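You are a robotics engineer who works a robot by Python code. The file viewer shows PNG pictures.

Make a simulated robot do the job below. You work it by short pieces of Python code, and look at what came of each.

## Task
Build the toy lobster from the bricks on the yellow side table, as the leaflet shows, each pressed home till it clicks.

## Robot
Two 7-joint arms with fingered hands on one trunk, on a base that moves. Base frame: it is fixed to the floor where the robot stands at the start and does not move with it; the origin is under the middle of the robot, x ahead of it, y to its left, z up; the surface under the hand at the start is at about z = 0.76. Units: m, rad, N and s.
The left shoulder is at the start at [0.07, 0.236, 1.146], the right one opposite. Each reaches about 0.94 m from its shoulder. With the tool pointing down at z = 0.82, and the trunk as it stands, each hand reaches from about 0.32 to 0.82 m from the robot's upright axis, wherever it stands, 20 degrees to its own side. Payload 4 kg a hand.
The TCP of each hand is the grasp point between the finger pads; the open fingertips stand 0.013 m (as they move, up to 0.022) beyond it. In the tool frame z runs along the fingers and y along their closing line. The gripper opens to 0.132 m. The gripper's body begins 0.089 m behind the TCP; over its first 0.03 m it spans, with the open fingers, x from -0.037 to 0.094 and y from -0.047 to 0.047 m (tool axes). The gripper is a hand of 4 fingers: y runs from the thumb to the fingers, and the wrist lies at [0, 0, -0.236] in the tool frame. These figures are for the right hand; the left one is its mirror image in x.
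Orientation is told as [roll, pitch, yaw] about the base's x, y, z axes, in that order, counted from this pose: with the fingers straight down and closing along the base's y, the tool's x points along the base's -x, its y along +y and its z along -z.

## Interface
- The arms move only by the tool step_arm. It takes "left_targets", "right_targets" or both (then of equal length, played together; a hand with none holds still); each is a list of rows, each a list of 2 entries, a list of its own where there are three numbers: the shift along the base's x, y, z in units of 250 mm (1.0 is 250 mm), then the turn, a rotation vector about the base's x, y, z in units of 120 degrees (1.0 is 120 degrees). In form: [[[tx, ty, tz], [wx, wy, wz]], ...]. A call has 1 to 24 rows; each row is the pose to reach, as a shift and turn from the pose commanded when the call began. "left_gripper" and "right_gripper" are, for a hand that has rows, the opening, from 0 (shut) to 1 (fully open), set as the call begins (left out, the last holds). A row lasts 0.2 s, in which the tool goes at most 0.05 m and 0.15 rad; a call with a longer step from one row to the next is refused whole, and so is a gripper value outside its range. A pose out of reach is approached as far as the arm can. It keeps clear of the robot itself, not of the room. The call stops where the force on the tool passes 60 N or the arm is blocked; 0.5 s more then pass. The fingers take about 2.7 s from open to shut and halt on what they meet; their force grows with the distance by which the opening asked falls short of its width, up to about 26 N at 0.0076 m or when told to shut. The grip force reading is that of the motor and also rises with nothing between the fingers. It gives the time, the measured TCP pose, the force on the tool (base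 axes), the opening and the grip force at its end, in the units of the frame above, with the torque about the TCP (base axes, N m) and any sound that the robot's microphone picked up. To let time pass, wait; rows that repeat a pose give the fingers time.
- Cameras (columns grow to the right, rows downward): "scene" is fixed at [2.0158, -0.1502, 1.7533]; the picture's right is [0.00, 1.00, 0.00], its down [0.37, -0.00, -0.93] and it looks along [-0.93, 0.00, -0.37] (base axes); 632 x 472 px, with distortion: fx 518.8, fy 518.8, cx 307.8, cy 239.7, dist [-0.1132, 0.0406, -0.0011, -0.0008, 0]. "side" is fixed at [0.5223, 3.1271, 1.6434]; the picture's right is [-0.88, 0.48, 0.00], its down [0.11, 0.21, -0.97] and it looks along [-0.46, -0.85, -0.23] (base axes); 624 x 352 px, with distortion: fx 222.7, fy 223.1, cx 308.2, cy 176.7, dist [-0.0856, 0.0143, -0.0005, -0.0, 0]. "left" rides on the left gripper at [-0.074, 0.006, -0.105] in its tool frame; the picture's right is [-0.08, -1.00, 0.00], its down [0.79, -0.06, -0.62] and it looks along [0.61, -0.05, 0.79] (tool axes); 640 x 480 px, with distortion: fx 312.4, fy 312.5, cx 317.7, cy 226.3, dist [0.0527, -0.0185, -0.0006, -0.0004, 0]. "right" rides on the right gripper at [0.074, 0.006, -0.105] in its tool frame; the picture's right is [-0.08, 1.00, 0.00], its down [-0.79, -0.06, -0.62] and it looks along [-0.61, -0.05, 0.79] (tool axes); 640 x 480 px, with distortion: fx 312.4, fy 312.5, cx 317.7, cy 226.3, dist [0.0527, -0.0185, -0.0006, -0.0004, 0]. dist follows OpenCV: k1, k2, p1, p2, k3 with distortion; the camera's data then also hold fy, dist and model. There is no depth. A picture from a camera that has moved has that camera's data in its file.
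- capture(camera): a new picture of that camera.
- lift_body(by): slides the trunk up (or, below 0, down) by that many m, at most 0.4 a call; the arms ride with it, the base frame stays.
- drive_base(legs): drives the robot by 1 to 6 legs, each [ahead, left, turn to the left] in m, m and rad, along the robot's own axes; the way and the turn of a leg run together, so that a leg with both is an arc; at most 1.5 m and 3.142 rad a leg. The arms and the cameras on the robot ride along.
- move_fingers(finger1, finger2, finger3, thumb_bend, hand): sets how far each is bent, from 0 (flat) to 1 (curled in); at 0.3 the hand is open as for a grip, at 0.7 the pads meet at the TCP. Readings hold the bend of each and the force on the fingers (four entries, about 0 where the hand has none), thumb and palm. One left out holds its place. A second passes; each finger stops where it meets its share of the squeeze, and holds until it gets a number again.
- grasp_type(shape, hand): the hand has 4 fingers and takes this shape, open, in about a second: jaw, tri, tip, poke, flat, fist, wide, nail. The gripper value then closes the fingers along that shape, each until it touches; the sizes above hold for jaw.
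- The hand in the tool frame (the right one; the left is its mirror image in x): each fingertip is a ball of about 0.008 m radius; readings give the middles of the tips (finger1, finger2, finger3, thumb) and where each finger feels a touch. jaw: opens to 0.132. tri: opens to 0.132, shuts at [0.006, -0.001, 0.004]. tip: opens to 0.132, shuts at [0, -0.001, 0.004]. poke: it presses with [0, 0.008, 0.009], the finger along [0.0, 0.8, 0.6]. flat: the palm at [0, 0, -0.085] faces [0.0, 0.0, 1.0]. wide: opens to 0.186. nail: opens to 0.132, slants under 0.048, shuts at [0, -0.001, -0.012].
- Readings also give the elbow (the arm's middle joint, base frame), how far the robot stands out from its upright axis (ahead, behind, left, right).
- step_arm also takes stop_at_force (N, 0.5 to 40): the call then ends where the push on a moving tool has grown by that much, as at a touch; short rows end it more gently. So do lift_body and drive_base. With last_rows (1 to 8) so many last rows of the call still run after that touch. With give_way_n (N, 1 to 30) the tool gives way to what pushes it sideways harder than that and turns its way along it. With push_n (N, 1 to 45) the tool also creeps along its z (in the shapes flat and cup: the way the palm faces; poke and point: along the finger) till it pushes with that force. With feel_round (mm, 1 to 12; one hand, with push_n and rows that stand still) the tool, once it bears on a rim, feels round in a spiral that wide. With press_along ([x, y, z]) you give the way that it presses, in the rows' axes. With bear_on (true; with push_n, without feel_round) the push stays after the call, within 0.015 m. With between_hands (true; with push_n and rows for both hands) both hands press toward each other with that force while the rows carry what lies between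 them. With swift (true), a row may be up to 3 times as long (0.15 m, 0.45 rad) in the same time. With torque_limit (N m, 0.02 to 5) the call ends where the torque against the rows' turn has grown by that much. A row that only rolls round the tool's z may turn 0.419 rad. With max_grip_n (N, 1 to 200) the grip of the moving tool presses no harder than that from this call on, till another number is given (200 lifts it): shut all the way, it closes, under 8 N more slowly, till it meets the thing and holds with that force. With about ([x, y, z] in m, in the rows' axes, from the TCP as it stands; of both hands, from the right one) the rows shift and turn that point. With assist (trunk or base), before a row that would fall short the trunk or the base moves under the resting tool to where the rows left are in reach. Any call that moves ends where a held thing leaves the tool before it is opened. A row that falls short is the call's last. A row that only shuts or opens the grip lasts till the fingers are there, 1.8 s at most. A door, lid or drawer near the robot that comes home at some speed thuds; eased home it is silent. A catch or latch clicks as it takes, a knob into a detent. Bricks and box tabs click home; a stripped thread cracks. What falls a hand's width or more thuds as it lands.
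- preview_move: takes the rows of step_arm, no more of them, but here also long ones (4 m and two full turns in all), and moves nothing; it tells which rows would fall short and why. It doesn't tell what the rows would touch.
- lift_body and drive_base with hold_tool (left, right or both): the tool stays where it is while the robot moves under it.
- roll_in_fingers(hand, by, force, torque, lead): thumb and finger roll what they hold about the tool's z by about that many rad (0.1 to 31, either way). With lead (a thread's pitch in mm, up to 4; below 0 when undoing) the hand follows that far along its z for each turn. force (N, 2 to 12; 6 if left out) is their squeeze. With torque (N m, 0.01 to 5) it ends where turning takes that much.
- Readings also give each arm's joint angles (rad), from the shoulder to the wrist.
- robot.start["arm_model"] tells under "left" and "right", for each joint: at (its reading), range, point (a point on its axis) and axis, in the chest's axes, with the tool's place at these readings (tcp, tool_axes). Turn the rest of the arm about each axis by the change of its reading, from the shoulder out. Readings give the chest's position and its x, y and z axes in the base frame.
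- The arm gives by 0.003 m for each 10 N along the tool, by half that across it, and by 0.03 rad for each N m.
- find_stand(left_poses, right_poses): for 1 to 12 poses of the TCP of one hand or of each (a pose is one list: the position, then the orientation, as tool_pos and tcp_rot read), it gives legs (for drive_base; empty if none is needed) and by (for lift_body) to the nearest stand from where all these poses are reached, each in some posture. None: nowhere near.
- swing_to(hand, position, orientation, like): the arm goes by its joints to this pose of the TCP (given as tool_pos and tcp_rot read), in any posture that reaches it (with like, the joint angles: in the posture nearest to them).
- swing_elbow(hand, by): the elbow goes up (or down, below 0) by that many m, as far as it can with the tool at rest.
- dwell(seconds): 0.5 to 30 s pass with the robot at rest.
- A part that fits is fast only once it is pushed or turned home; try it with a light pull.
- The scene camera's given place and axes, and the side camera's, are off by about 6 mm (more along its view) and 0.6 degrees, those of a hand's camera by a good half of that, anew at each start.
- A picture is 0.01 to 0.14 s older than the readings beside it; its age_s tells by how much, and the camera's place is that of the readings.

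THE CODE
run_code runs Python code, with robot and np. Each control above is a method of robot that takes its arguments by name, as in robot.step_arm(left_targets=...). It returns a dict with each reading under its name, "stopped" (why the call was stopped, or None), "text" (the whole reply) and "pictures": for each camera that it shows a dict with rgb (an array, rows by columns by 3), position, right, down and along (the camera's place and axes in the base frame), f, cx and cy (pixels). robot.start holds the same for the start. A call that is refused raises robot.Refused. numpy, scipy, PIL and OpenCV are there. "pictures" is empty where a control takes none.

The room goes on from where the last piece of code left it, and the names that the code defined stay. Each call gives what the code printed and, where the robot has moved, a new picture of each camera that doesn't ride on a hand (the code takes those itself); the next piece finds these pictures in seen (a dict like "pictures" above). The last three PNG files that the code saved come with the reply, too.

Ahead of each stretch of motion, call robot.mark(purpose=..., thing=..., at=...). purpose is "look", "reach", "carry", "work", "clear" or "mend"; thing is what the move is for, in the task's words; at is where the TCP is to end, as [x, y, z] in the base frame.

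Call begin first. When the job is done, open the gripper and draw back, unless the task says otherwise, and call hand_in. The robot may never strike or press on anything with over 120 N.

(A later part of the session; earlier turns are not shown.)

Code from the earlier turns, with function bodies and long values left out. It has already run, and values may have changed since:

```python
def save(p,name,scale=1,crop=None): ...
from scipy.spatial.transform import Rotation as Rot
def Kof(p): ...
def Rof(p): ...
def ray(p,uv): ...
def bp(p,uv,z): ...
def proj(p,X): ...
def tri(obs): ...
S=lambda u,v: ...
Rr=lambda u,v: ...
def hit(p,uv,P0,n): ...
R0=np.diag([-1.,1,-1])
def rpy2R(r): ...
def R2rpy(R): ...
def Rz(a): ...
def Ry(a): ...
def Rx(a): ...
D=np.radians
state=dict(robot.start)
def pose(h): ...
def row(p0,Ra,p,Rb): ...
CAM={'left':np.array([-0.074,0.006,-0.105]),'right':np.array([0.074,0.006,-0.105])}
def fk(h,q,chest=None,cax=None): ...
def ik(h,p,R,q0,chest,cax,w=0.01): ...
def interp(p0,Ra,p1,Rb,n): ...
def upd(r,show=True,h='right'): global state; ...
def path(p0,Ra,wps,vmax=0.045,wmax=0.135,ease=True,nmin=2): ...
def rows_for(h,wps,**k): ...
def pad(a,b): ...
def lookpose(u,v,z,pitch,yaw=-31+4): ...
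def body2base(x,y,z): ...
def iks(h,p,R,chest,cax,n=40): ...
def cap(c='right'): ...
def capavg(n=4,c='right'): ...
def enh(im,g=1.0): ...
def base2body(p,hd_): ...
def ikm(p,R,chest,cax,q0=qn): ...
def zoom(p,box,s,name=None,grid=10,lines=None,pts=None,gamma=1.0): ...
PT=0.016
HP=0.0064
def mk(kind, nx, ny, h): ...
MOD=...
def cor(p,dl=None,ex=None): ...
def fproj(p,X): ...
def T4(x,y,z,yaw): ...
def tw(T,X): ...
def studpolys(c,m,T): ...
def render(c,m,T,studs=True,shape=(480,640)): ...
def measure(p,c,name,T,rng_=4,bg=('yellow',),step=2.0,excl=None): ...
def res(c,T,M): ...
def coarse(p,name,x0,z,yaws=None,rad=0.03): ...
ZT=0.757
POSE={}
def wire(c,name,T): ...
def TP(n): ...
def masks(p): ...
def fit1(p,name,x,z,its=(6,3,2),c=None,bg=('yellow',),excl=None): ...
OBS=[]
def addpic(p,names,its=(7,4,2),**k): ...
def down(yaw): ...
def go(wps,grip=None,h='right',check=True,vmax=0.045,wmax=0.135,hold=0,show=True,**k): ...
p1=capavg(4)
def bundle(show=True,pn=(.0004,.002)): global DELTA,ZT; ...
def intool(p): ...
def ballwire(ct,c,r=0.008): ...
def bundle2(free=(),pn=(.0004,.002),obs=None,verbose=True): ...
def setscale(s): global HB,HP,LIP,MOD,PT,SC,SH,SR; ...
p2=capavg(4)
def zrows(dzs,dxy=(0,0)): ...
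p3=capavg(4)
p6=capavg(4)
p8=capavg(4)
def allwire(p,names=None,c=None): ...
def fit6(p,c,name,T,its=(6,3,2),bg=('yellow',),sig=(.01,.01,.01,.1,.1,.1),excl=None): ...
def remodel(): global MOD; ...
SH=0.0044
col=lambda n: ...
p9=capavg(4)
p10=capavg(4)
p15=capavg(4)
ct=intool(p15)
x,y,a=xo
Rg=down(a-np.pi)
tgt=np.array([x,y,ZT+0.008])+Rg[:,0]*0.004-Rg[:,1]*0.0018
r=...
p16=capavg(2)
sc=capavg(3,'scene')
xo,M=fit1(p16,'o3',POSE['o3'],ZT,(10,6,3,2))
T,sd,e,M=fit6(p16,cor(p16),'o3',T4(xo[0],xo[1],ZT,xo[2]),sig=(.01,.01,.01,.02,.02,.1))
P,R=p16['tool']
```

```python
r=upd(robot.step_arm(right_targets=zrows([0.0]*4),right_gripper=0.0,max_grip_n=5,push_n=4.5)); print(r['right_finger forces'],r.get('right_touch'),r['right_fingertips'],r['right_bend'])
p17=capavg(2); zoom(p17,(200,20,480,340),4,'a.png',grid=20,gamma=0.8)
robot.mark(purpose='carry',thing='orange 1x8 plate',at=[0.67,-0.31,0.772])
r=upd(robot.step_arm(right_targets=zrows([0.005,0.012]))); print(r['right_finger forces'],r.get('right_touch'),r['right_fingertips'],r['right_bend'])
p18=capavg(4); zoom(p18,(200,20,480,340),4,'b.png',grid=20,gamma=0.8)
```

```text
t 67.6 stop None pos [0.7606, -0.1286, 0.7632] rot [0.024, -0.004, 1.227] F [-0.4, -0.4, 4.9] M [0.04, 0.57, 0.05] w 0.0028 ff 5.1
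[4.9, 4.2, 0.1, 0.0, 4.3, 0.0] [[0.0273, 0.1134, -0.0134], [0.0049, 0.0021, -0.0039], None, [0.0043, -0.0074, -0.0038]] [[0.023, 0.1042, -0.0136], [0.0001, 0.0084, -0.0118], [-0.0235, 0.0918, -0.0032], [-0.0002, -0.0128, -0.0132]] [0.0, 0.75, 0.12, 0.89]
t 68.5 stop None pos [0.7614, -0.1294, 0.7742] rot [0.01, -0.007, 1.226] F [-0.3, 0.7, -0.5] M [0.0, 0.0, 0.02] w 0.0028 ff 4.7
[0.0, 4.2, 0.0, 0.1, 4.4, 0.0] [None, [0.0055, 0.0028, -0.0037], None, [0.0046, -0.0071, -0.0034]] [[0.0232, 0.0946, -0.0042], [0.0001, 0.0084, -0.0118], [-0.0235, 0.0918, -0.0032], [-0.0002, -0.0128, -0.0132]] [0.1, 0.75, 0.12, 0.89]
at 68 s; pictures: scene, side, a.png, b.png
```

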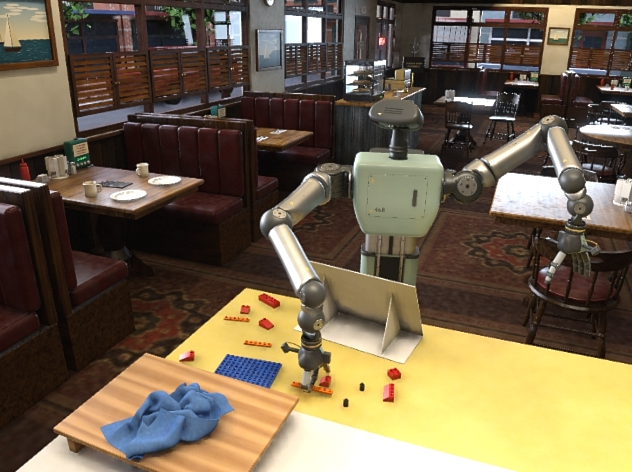

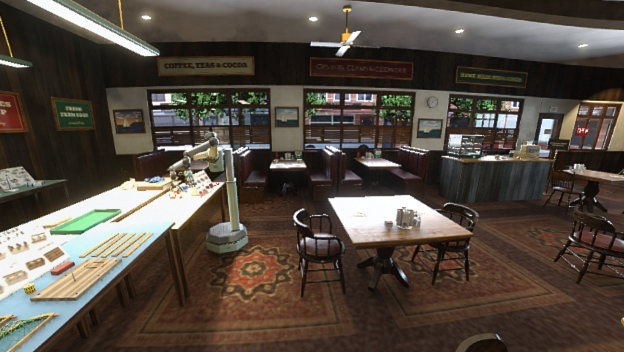

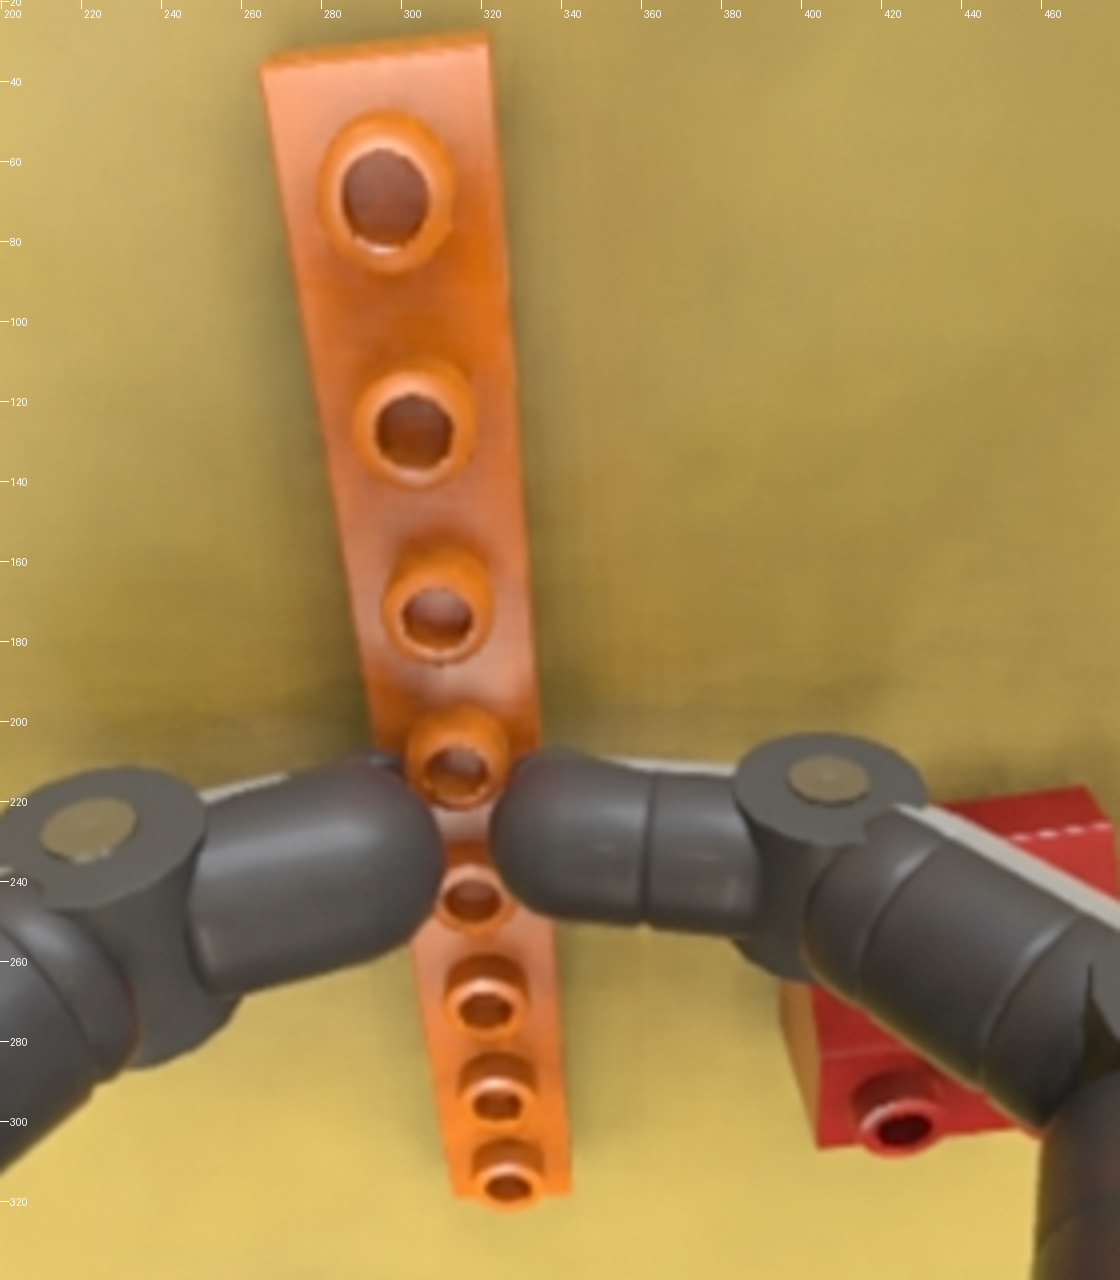

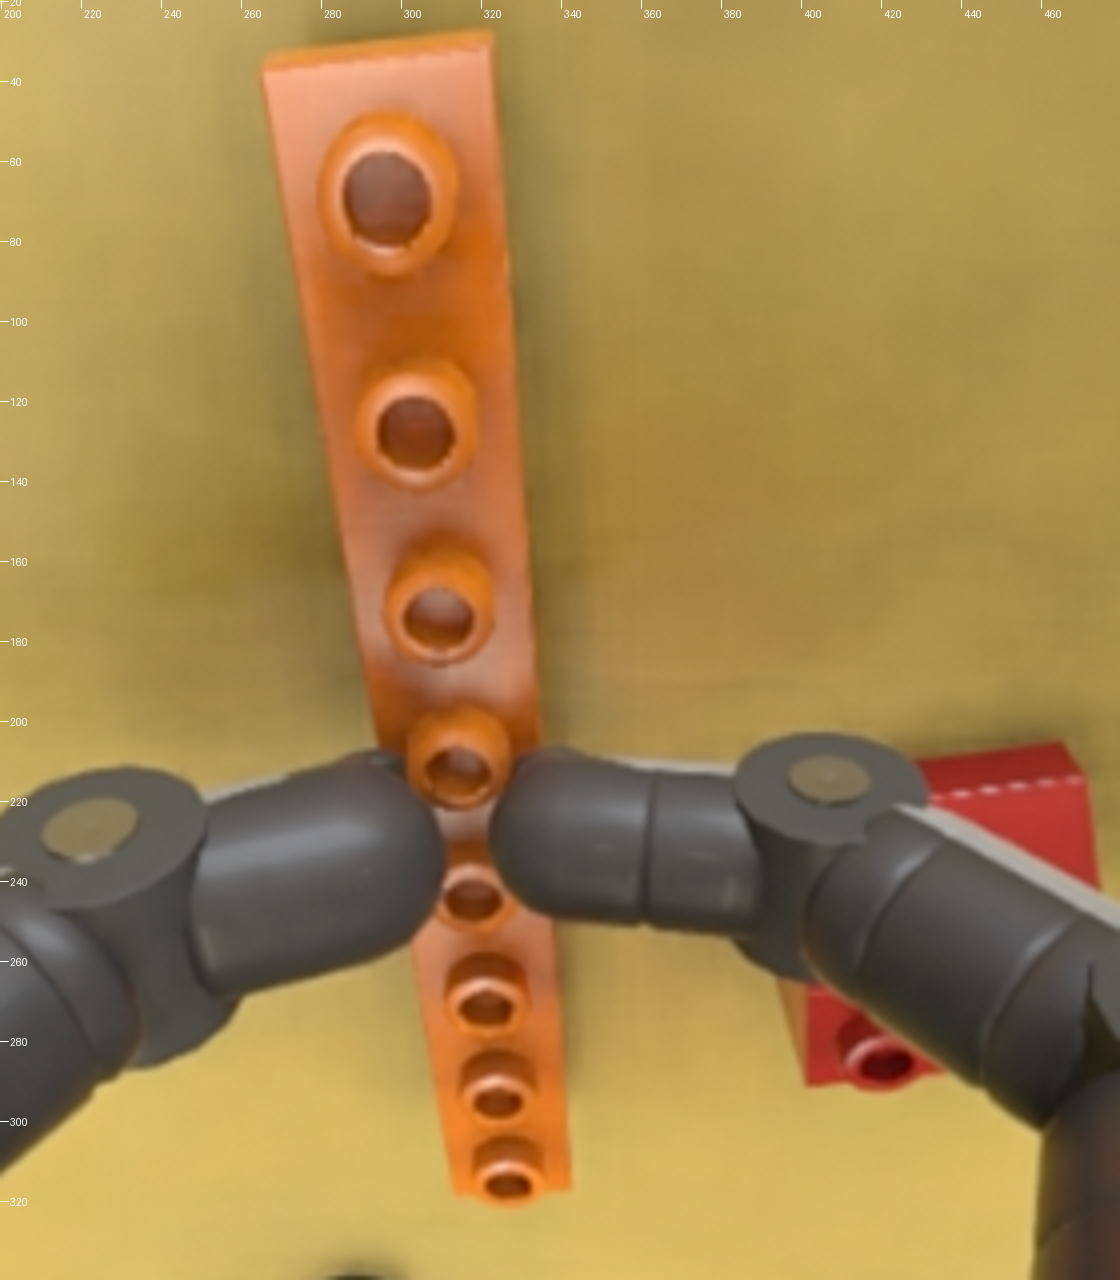

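```python
def Tmul(A,B): return (A[0]@B[0],A[0]@B[1]+A[1])
def Tinv(A): return (A[0].T,-A[0].T@A[1])
CAMAX=np.array([[-0.0766,0.9971,0.0],[-0.7847,-0.0603,-0.6169],[-0.6151,-0.0472,0.7871]])
Rn=np.mean([Rof(p)@p['tool'][1] for p in (p1,p2,p3,p6,p8,p9,p10,p15,p18)],0); u_,_,vt=np.linalg.svd(Rn); CAMAX=u_@vt; print(CAMAX)
def camtool(p):
    """tool pose belonging to the picture's own camera data"""
    u_,_,vt=np.linalg.svd(Rof(p)); R=(u_@vt).T@CAMAX; return (R,np.array(p['position'])-R@CAM['right'])
def holdfit(p,name,guess,its=(10,6,3,2),tilt=0.005,bg=('yellow',),zs=0.003):
    T,sd,e,M=fit6(p,cor(p),name,guess,its,bg,sig=(.01,.01,zs,tilt,tilt,.1))
    G=Tmul(Tinv(camtool(p)),T)
    print(name,'in tool',(G[1]*1000).round(1),'rpy',np.degrees(Rot.from_matrix(R0@G[0]).as_euler('xyz')).round(1),'sd',(sd[:3]*1000).round(2),'rms %.2f n %d'%(e.std(),len(e)))
    return G,T
xo,M=fit1(p17,'o3',POSE['o3'],ZT,(16,10,6,3,2)); G17,T=holdfit(p17,'o3',T4(xo[0],xo[1],ZT,xo[2]))
G,T=holdfit(p18,'o3',Tmul(camtool(p18),G17))
if POSE['plate'][2]>np.pi: 
    POSE['plate']=POSE['plate']-[0,0,np.pi]
    OBS[:]=[(p,n,(M[0]*[-1,-1,1],M[1],M[2])) if n=='plate' else (p,n,M) for p,n,M in OBS]
print(POSE['plate'],np.degrees(POSE['plate'][2]))
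def slot(c,r_,z,yaw): return T4((c-5.5)*PT,(r_-3.5)*PT,z,yaw)
SLOT=dict(o3=slot(7,3.5,HP,np.pi/2))
def tool_for(name,G,up,Tp=None,flat=True):
    Tt=Tmul(Tmul(Tp or TP('plate'),SLOT[name]),Tinv(G)); return Tt[1]+[0,0,up],Tt[0]
tp,tR=tool_for('o3',G,SH+0.014); print(tp,np.degrees(R2rpy(tR)))
```

```text
[[-0.0781  0.9969  0.0005]
 [-0.7845 -0.0612 -0.6171]
 [-0.6152 -0.0486  0.7869]]
o3 in tool [-2.  -2.2  3.6] rpy [   1.4   -0.3 -179. ] sd [0.04 0.05 0.22] rms 0.28 n 246
o3 in tool [-2.  -2.1  3.8] rpy [   1.3   -0.3 -179. ] sd [0.05 0.05 0.21] rms 0.37 n 241
[ 0.6676 -0.3311  1.3109] 75.10927716901084
[ 0.6723 -0.3057  0.7882] [  1.348   -0.2574 -15.8472]
at 68 s; pictures: none, as the robot has not moved
```

```python
P,R=pose('right')
robot.mark(purpose='carry',thing='orange 1x8 plate',at=(tp-[0,0,0.018]).tolist())
r=go([(np.r_[P[:2],0.81],R),(np.r_[tp[:2],0.812],tR),(tp,tR)],vmax=0.02,wmax=0.11); print(r['right_finger forces'],r.get('right_touch'))
def fitplate(p,its=(6,3,2),excl=None,show=True):
    T,sd,e,M=fit6(p,cor(p),'plate',TP('plate'),its,('yellow',),sig=(.01,.01,.001,.003,.003,.1),excl=excl)
    if show: print('plate',T[1].round(4),np.degrees(Rot.from_matrix(T[0]).as_euler('xyz')).round(2),'sd',(sd*1000).round(2),'rms %.2f n %d'%(e.std(),len(e)))
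    return T,M
def offset(name,Tp,T):
    Q=Tmul(Tinv(Tmul(Tp,SLOT[name])),T); rp=Rot.from_matrix(Q[0]).as_euler('xyz')
    if MOD[name]['kind']=='box': rp[2]=(rp[2]+np.pi/2)%np.pi-np.pi/2
    if MOD[name]['kind']=='round': rp[2]=0
    dw=Tp[0]@SLOT[name][0]@Q[1]
    print(name,'off slot (local mm)',(Q[1]*1000).round(2),'rpy',np.degrees(rp).round(2),'world',(dw*1000).round(2))
    return dw,rp
ph=capavg(4); Tp,Mp=fitplate(ph)
G2,T=holdfit(ph,'o3',Tmul(camtool(ph),G),its=(5,3,2),bg=('yellow','blue'))
dw,rp=offset('o3',Tp,T)
c=cor(ph); zoom(ph,(0,0,640,400),2,'a.png',lines=wire(c,'plate',Tp)+[(l,(255,255,0)) for l in wire(c,'o3',T)],pts=Mp[2],grid=40)
```

```text
t 72.6 stop None pos [0.6736, -0.3058, 0.7872] rot [0.012, -0.006, -0.271] F [0.4, 0.6, -0.2] M [-0.01, 0.0, -0.02] w 0.0028 ff 5.0
[0.0, 4.3, 0.1, 0.1, 4.2, 0.0] [None, [0.0048, 0.002, -0.0039], None, [0.0046, -0.0067, -0.0041]]
plate [ 0.6672 -0.33    0.76  ] [ 0.08  0.21 74.95] sd [0.05 0.12 0.07 2.18 1.37 0.62] rms 0.26 n 341
o3 in tool [-1.7 -2.1  2.6] rpy [   1.3   -1.1 -179.2] sd [0.05 0.04 0.24] rms 0.39 n 244
o3 off slot (local mm) [-0.64 -0.13 18.47] rpy [ 0.44 -0.78  0.45] world [ 0.69  0.02 18.47]
at 73 s; pictures: scene, side, a.png
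```

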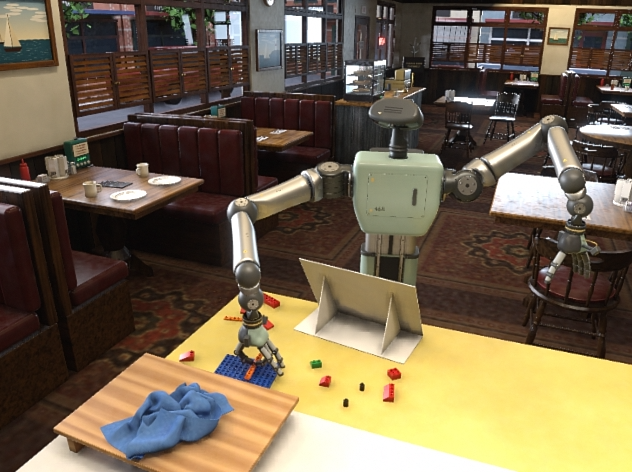

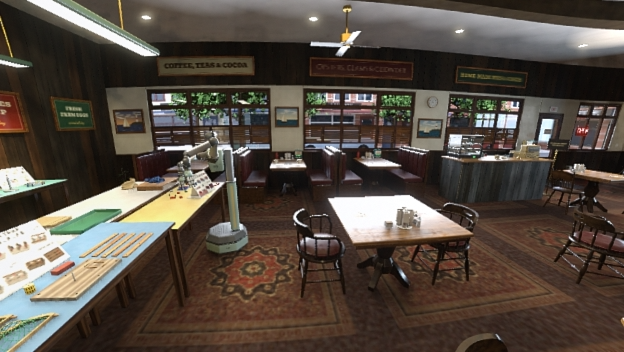

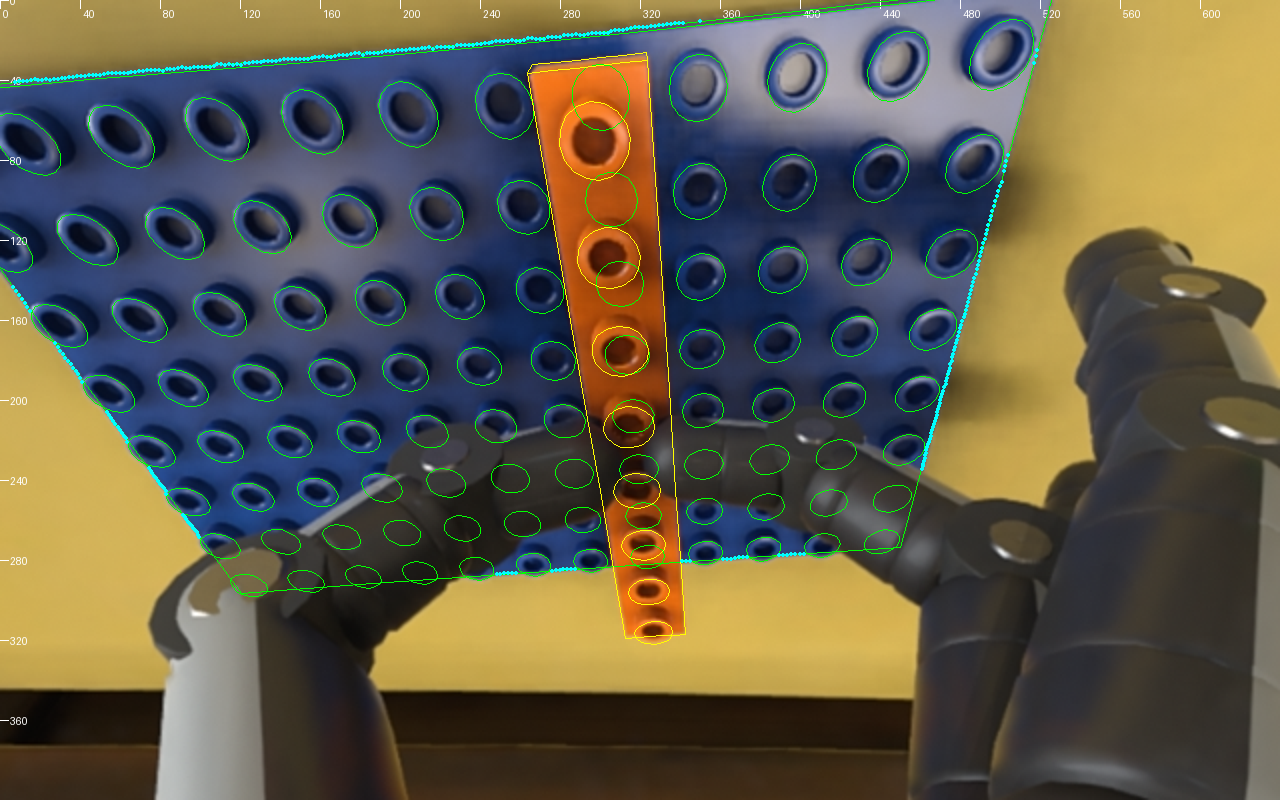

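```python
for g in (1.0,2.2):
    for p,bg in((p18,('yellow',)),(ph,('yellow','blue'))):
        p['lin']=(255*(np.asarray(p['rgb'])/255.)**g).astype(np.float32)
        holdfit(p,'o3',Tmul(camtool(p),G),its=(3,2),bg=bg,tilt=0.02)
    fitplate(ph)
for p in (p18,ph): p.pop('lin')
dw,rp=offset('o3',Tp,Tmul(camtool(ph),G))
def relrows(steps,dxy=(0,0),rv=(0,0,0),n0=1):
    return [[[dxy[0]/0.25*min(1,(i+1)/n0),dxy[1]/0.25*min(1,(i+1)/n0),dz/0.25],list(np.array(rv)/D(120)*min(1,(i+1)/n0))] for i,dz in enumerate(steps)]
gap=dw[2]-SH
r=upd(robot.step_arm(right_targets=relrows(-np.array([0.35,0.7,1.0])*(gap-0.003),-dw[:2],(0,0,-rp[2]),2)))
ph2=capavg(4); Tp,Mp=fitplate(ph2); dw,rp=offset('o3',Tp,Tmul(camtool(ph2),G)); holdfit(ph2,'o3',Tmul(camtool(ph2),G),its=(3,2),bg=('yellow','blue'))
zoom(ph2,(200,0,440,340),4,'a.png',grid=20,gamma=0.8)
```

```text
o3 in tool [-2.  -2.1  3.7] rpy [   1.    -0.3 -179.1] sd [0.11 0.05 0.22] rms 0.37 n 243
o3 in tool [-1.6 -2.1  2.7] rpy [   0.8   -2.  -179.3] sd [0.06 0.11 0.24] rms 0.32 n 241
plate [ 0.6672 -0.33    0.76  ] [ 0.08  0.21 74.95] sd [0.05 0.12 0.07 2.18 1.37 0.62] rms 0.26 n 341
o3 in tool [-2.  -2.1  3.9] rpy [   0.9   -0.2 -179.1] sd [0.11 0.05 0.22] rms 0.20 n 238
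o3 in tool [-1.8 -2.1  3.3] rpy [   0.9   -1.3 -179.2] sd [0.05 0.11 0.23] rms 0.21 n 242
plate [ 0.6672 -0.33    0.7601] [ 0.03  0.21 74.95] sd [0.05 0.12 0.07 2.18 1.39 0.6 ] rms 0.21 n 340
o3 off slot (local mm) [-0.88 -0.2  17.34] rpy [0.44 0.06 0.64] world [ 0.94  0.02 17.34]
t 73.8 stop None pos [0.6708, -0.3061, 0.7768] rot [0.012, -0.004, -0.287] F [-1.0, 0.2, -0.4] M [0.01, -0.01, -0.02] w 0.0028 ff 5.4
plate [ 0.6667 -0.3299  0.76  ] [ 0.08  0.03 74.95] sd [0.05 0.12 0.07 1.97 1.31 0.59] rms 0.35 n 339
o3 off slot (local mm) [0.43 1.24 7.36] rpy [ 0.51 -0.01 -0.4 ] world [-0.72 -1.08  7.37]
o3 in tool [-1.7 -2.1  2.1] rpy [   1.4   -1.  -179.3] sd [0.05 0.04 0.24] rms 0.44 n 244
at 74 s; pictures: scene, side, a.png
```

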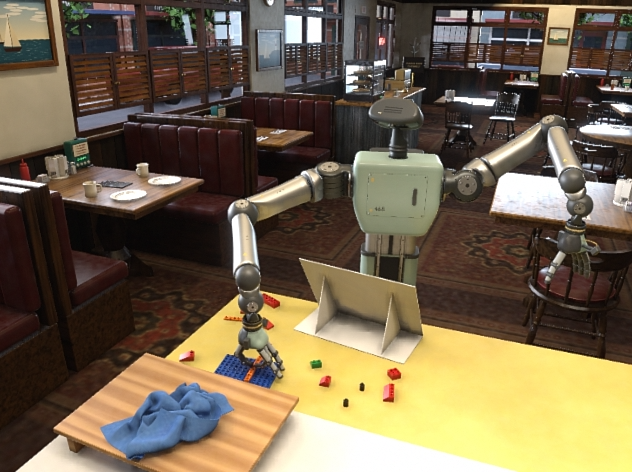

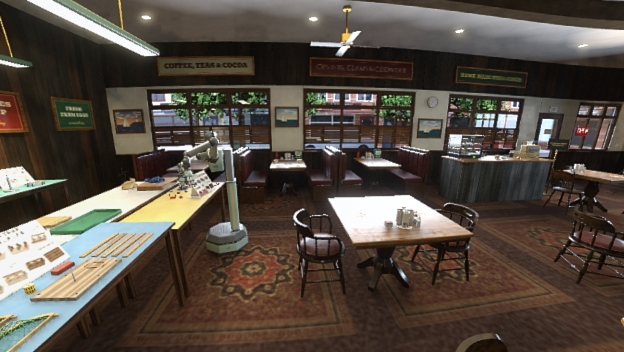

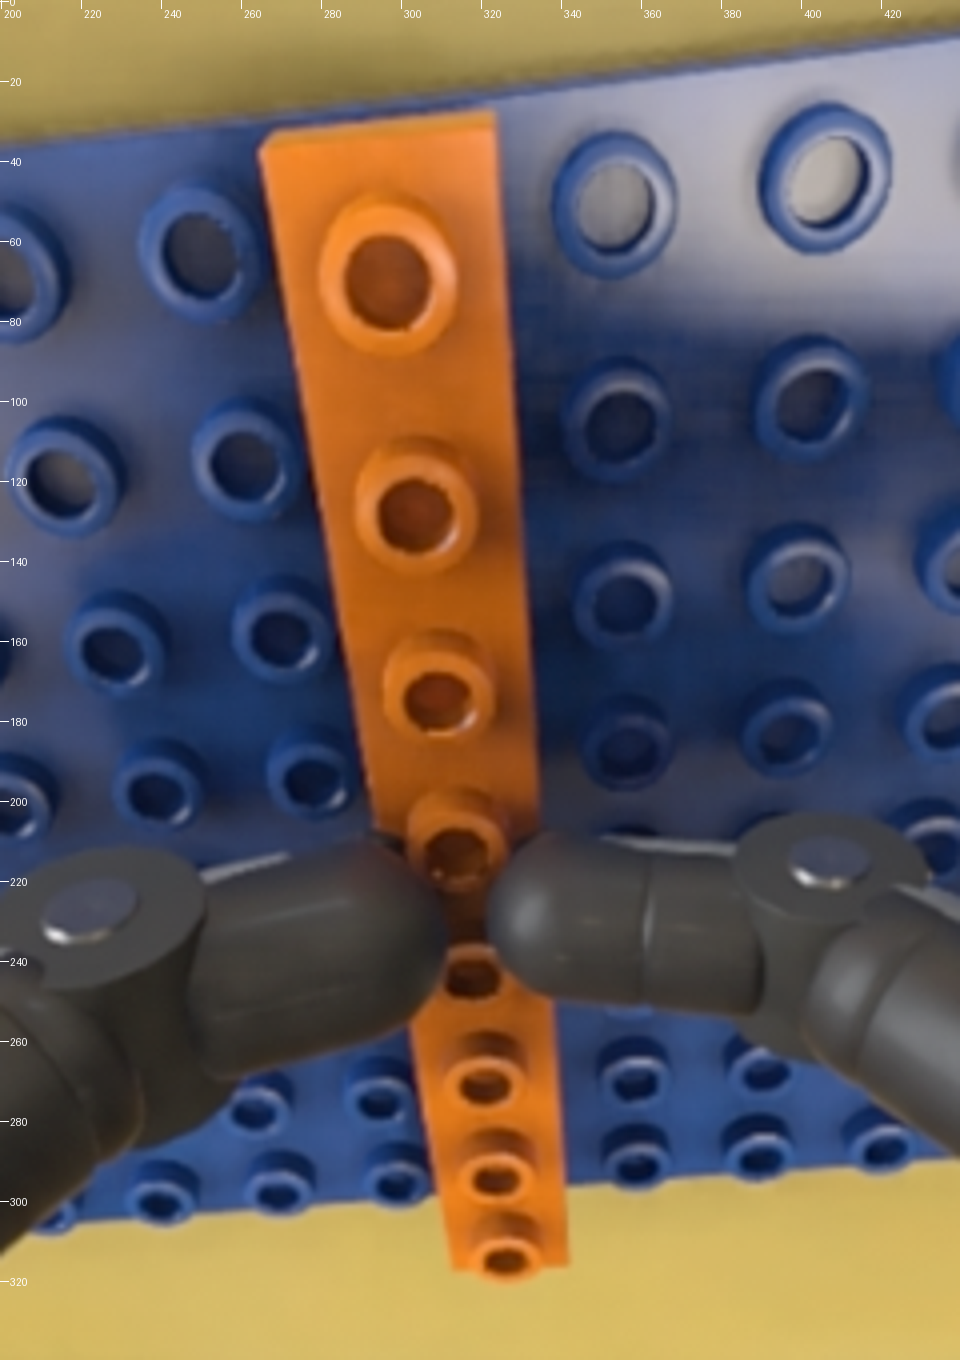

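```python
_cap=capavg
def capavg(n=4,c='right'):
    p=_cap(n,c); p['lin']=(255*(p['rgb']/255.)**2.2).astype(np.float32); return p
ph2['lin']=(255*(ph2['rgb']/255.)**2.2).astype(np.float32)
Tp,Mp=fitplate(ph2); G2,T=holdfit(ph2,'o3',Tmul(camtool(ph2),G),its=(3,2),bg=('yellow','blue'),tilt=0.01); dw,rp=offset('o3',Tp,T)
robot.mark(purpose='work',thing='orange 1x8 plate',at=[0.6715,-0.305,0.769])
r=upd(robot.step_arm(right_targets=relrows(-np.arange(1,11)*0.001,-dw[:2],(0,0,-rp[2]),1),stop_at_force=4)); print(r['right_finger forces'],r.get('right_touch'),r['text'].split('\n')[-2:])
ph3=capavg(4); Tp,Mp=fitplate(ph3); G2,T=holdfit(ph3,'o3',Tmul(camtool(ph3),G),its=(4,3,2),bg=('yellow','blue'),tilt=0.01); dw,rp=offset('o3',Tp,T)
zoom(ph3,(200,0,440,340),4,'a.png',grid=20,gamma=0.8)
```

```text
plate [ 0.6667 -0.3299  0.7601] [ 0.03  0.02 74.96] sd [0.05 0.12 0.07 1.99 1.32 0.58] rms 0.34 n 334
o3 in tool [-1.9 -2.2  3. ] rpy [   1.3   -1.3 -179.3] sd [0.05 0.07 0.21] rms 0.25 n 240
o3 off slot (local mm) [0.56 1.31 8.  ] rpy [ 0.49 -1.03 -0.62] world [-0.87 -1.12  8.  ]
t 76.1 stop stopped in row 9 (right hand): the force on the tool changed by as much as was asked; the commanded pose now lies on the row's line, as far along as the tool got pos [0.6712, -0.3029, 0.7731] rot [0.014, -0.001, -0.28] F [-0.1, -0.5, -0.4] M [0.0, 0.0, 0.01] w 0.0033 ff 5.2
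[0.0, 4.2, 0.0, 0.0, 4.6, 0.1] [None, [0.0056, 0.0028, -0.004], None, [0.0049, -0.0068, -0.0044]] ['chest axes: [[0.9906, -0.1365, -0.0025], [0.1365, 0.9906, -0.0003], [0.0025, 0.0, 1.0]]', "stopped in row 9 (right hand): the force on the tool changed by as much as was asked; the commanded pose now lies on the row's line, as far along as the tool got"]
plate [ 0.6652 -0.3306  0.7599] [ 0.1   0.1  74.97] sd [0.05 0.11 0.07 1.8  1.32 0.58] rms 0.33 n 331
o3 in tool [-1.9 -1.8  2.3] rpy [   1.4   -0.2 -179.4] sd [0.05 0.06 0.21] rms 0.19 n 244
o3 off slot (local mm) [-0.07 -1.85  4.45] rpy [ 0.69 -0.05 -0.28] world [0.55 1.78 4.45]
at 76 s; pictures: scene, side, a.png
```

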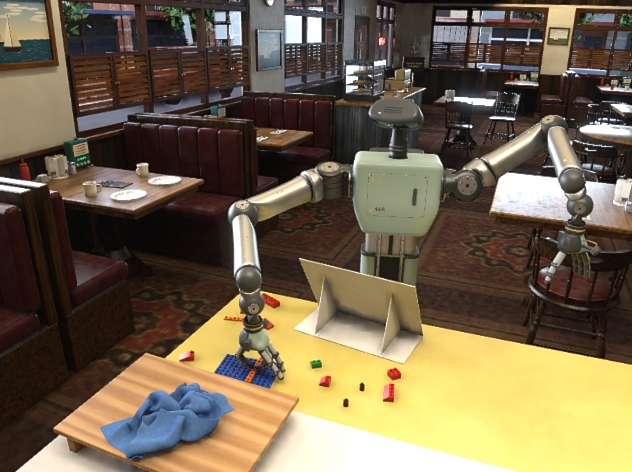

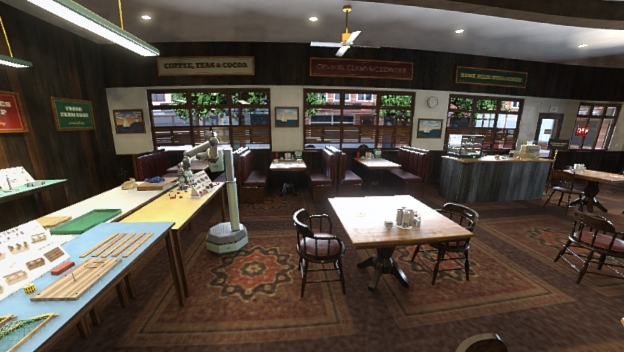

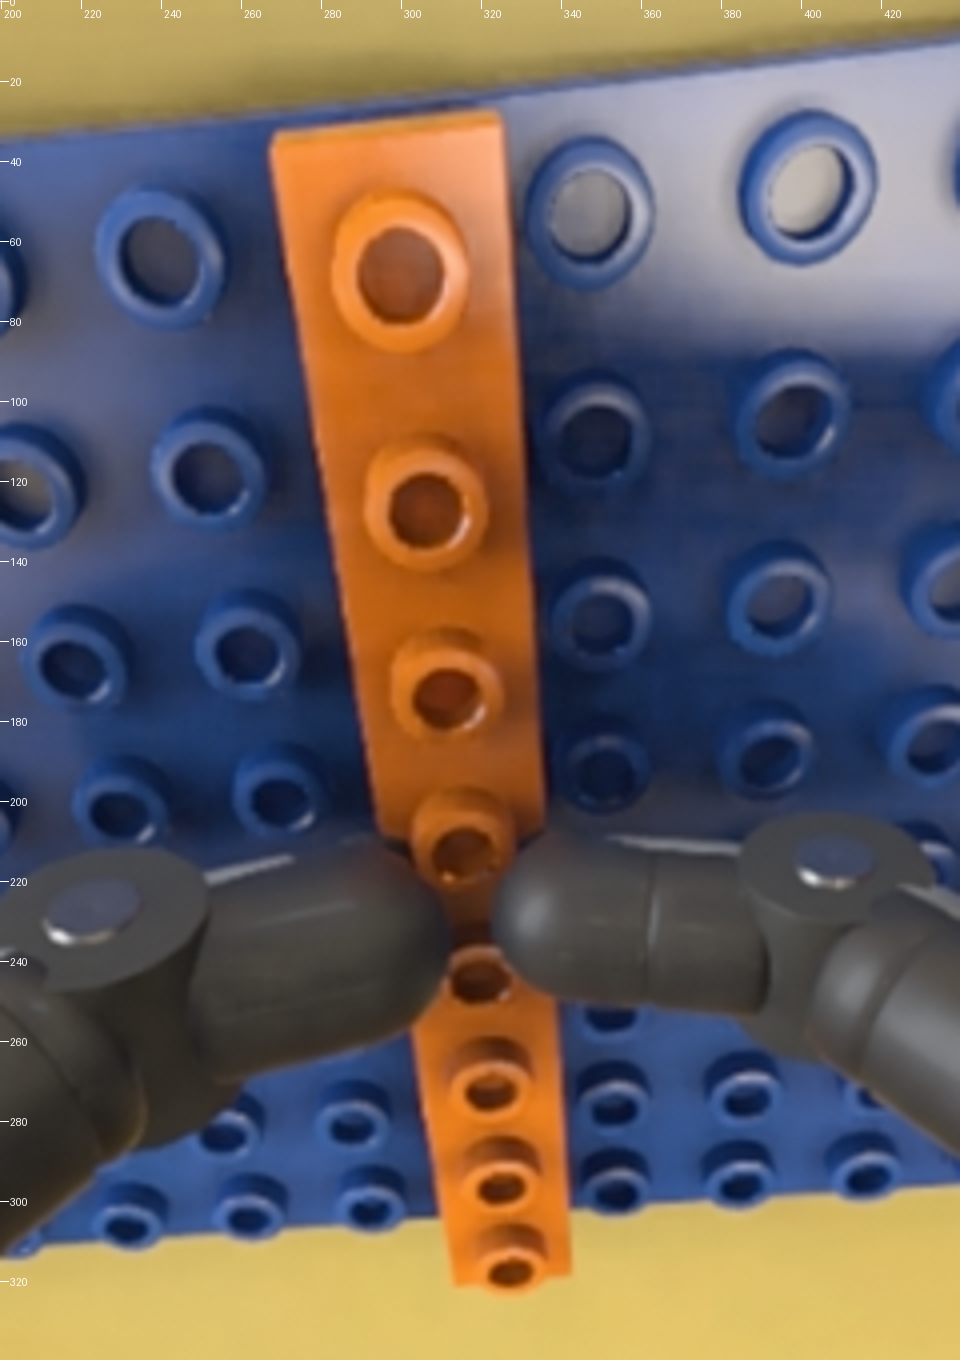

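```python
r=upd(robot.step_arm(right_targets=relrows([0.0002,0.0002],-dw[:2]*0.85,(0,0,0),2)))
def look(name,G,bg=('yellow','blue'),box=(200,0,440,340),s=3,tilt=0.01,its=(4,3,2),img=True):
    global ph,Tp,T,dw,rp,G2
    ph=capavg(3); Tp,Mp=fitplate(ph); G2,T=holdfit(ph,name,Tmul(camtool(ph),G),its=its,bg=bg,tilt=tilt); dw,rp=offset(name,Tp,T)
    if img: zoom(ph,box,s,'a.png',grid=20,gamma=0.8)
look('o3',G2)
```

```text
t 76.8 stop None pos [0.6728, -0.3062, 0.7721] rot [0.014, -0.001, -0.28] F [-0.8, 0.5, 0.2] M [-0.01, 0.01, -0.01] w 0.003 ff 5.1
plate [ 0.6671 -0.3311  0.7609] [ 0.06  0.09 74.79] sd [0.05 0.12 0.07 1.82 1.28 0.59] rms 0.34 n 319
o3 in tool [-1.9 -1.8  2.4] rpy [   1.5   -0.5 -179.2] sd [0.07 0.07 0.2 ] rms 0.20 n 223
o3 off slot (local mm) [0.28 0.11 4.53] rpy [ 0.75 -0.37  0.07] world [-0.3  -0.02  4.53]
at 77 s; pictures: scene, side, a.png
```

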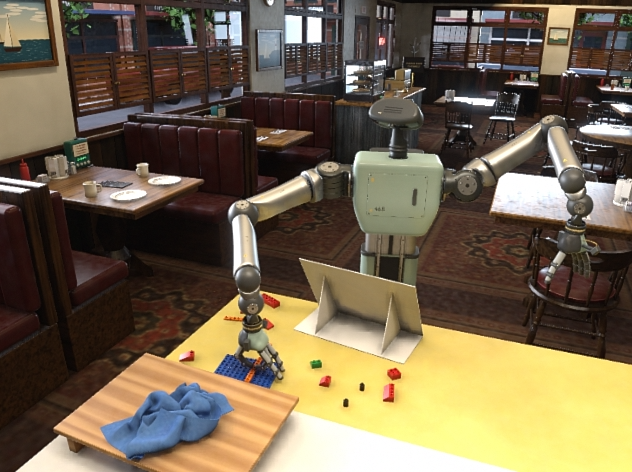

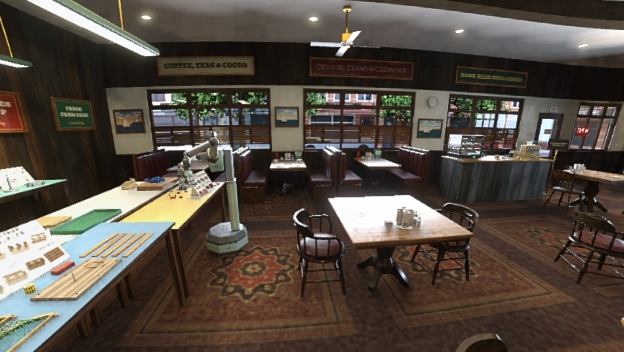

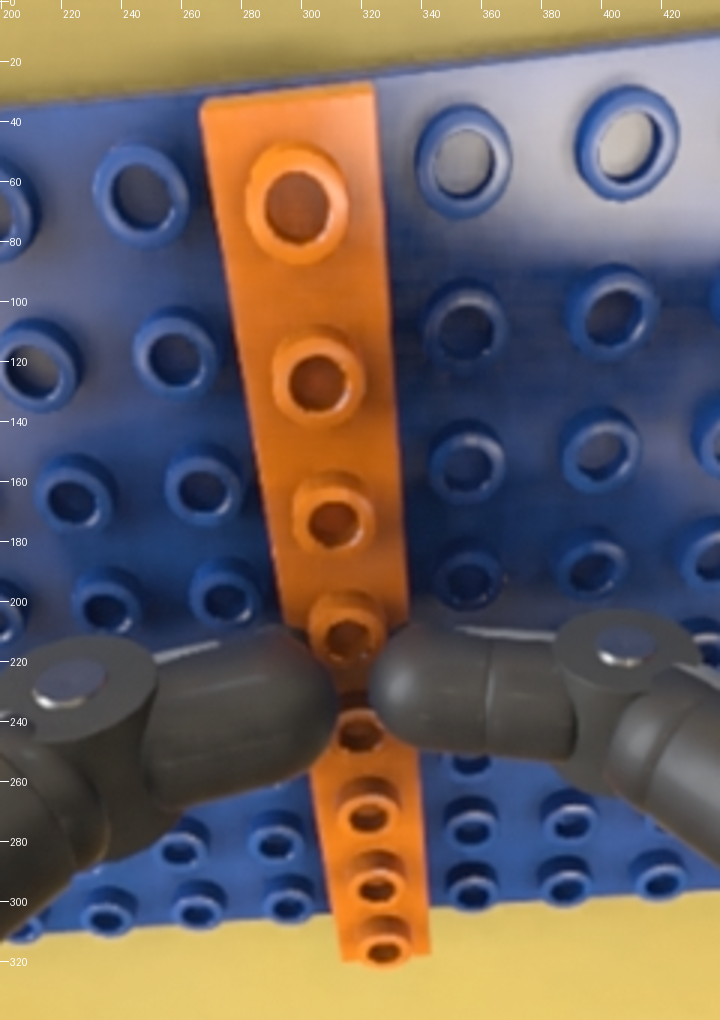

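```python
def tail(r): 
    ls=r['text'].split('\n'); print([l for l in ls if not l.startswith(('left_','right_','clock','trunk','robot x','stands','chest','right joints'))])
r=upd(robot.step_arm(right_targets=zrows([0.0]*8),push_n=15)); print(r['right_finger forces'],r.get('right_touch'),r['right_fingertips']); tail(r)
look('o3',G2,its=(10,6,3,2))
```

```text
t 78.6 stop None pos [0.6719, -0.3055, 0.7699] rot [0.009, -0.006, -0.277] F [-3.7, -0.9, 14.9] M [-0.04, 0.05, -0.02] w 0.0063 ff 4.9
[0.0, 11.0, 0.1, 0.0, 15.3, 0.1] [None, [0.0031, 0.0033, -0.0045], None, [0.0032, -0.0071, -0.0053]] [[0.0233, 0.0821, 0.0021], [-0.0003, 0.0084, -0.0118], [-0.0235, 0.0918, -0.0032], [0.0003, -0.0125, -0.0144]]
[]
plate [ 0.6667 -0.3326  0.7607] [ 0.05  0.07 74.56] sd [0.05 0.12 0.06 1.75 1.24 0.53] rms 0.33 n 303
o3 in tool [-1.7 -1.8  0.8] rpy [   1.5   -0.3 -179.5] sd [0.74 0.23 0.24] rms 0.19 n 216
o3 off slot (local mm) [0.47 0.06 3.43] rpy [ 0.78  0.02 -0.08] world [-0.46  0.07  3.43]
at 79 s; pictures: scene, side, a.png
```

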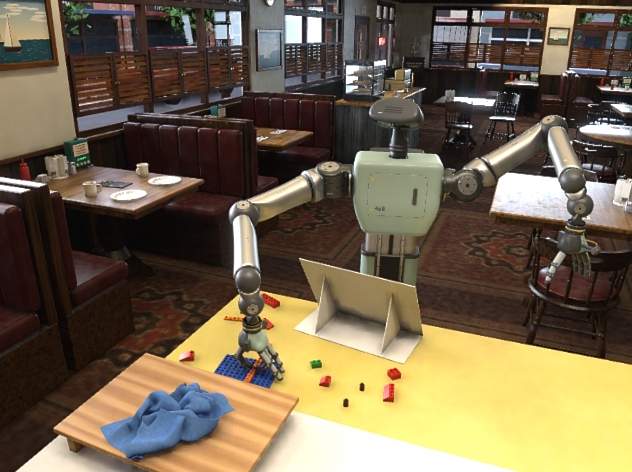

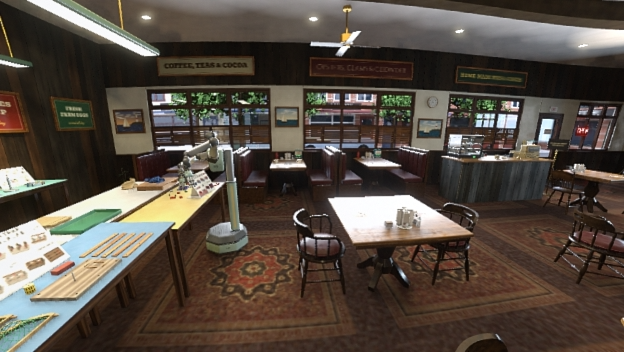

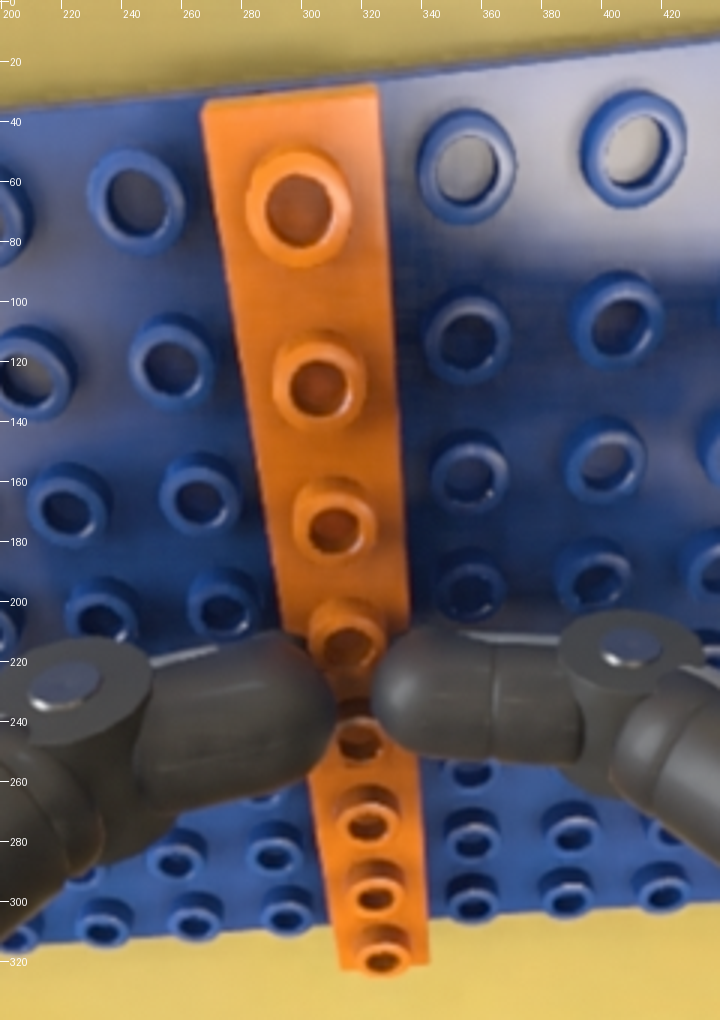

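```python
r=upd(robot.step_arm(right_targets=zrows([0.0]*8),push_n=28)); print(r['right_finger forces'],r.get('right_touch'),r['right_fingertips']); tail(r)
look('o3',G2,its=(10,6,3,2))
```

```text
t 80.4 stop None pos [0.6724, -0.3064, 0.7666] rot [0.015, -0.008, -0.279] F [-6.3, -2.2, 27.4] M [0.18, 0.04, 0.02] w 0.0085 ff 5.1
[2.7, 17.4, 0.1, 0.0, 24.2, 0.1] [[0.0228, 0.0821, 0.0071], [0.0031, 0.0044, -0.0061], None, [0.0041, -0.0087, -0.0062]] [[0.0233, 0.0821, 0.0021], [-0.0001, 0.0077, -0.0131], [-0.0235, 0.0918, -0.0032], [-0.0004, -0.0139, -0.0155]]
['heard: click']
plate [ 0.6675 -0.3304  0.7605] [ 0.06  0.09 74.57] sd [0.05 0.12 0.07 1.73 1.26 0.5 ] rms 0.44 n 300
o3 in tool [-1.7 -1.9 -0.1] rpy [   1.5   -0.3 -179.5] sd [0.06 0.06 0.2 ] rms 0.19 n 220
o3 off slot (local mm) [0.42 0.14 0.38] rpy [0.44 0.05 0.  ] world [-0.44 -0.02  0.38]
at 80 s; pictures: scene, side, a.png
```

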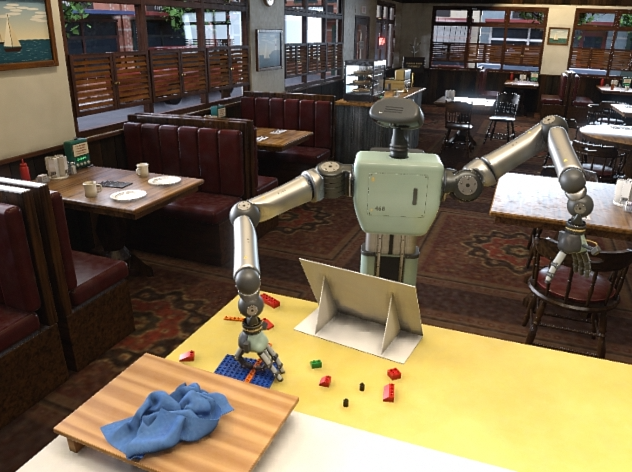

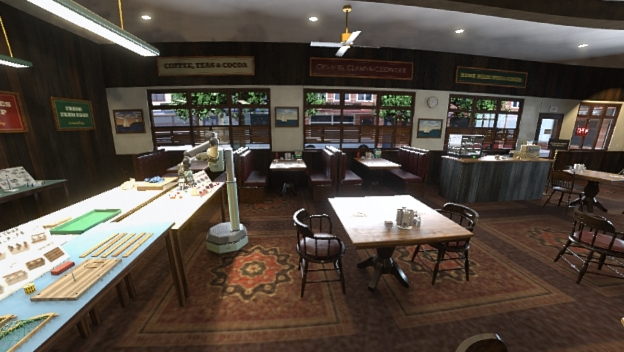

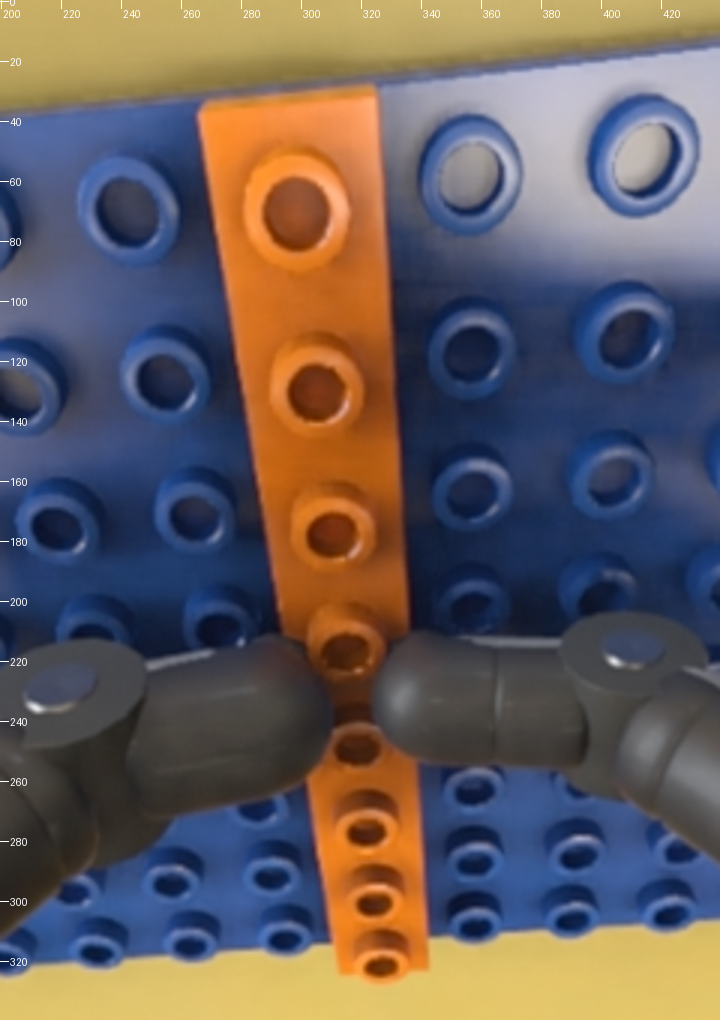

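```python
r=upd(robot.step_arm(right_targets=zrows([0.004,0.008,0.0105,0.012,0.012,0.012]))); print(r['right_finger forces'],r.get('right_touch')); tail(r)
look('o3',G2,its=(10,6,3,2))
```

```text
t 81.7 stop None pos [0.6749, -0.3053, 0.7687] rot [0.012, -0.003, -0.28] F [-2.3, -1.3, 5.8] M [-0.03, -0.02, 0.01] w 0.005 ff 5.0
[0.1, 6.6, 0.1, 0.0, 9.7, 0.0] [None, [0.0035, 0.0032, -0.0039], None, [0.0043, -0.0069, -0.0035]]
[]
plate [ 0.6689 -0.3305  0.7609] [ 0.07  0.09 74.63] sd [0.05 0.12 0.07 1.75 1.27 0.51] rms 0.36 n 318
o3 in tool [-1.7 -1.9  1.5] rpy [   1.4   -0.3 -179.5] sd [0.06 0.07 0.2 ] rms 0.17 n 220
o3 off slot (local mm) [0.41 0.04 0.46] rpy [ 0.66  0.   -0.07] world [-0.4   0.07  0.46]
at 82 s; pictures: scene, side, a.png
```

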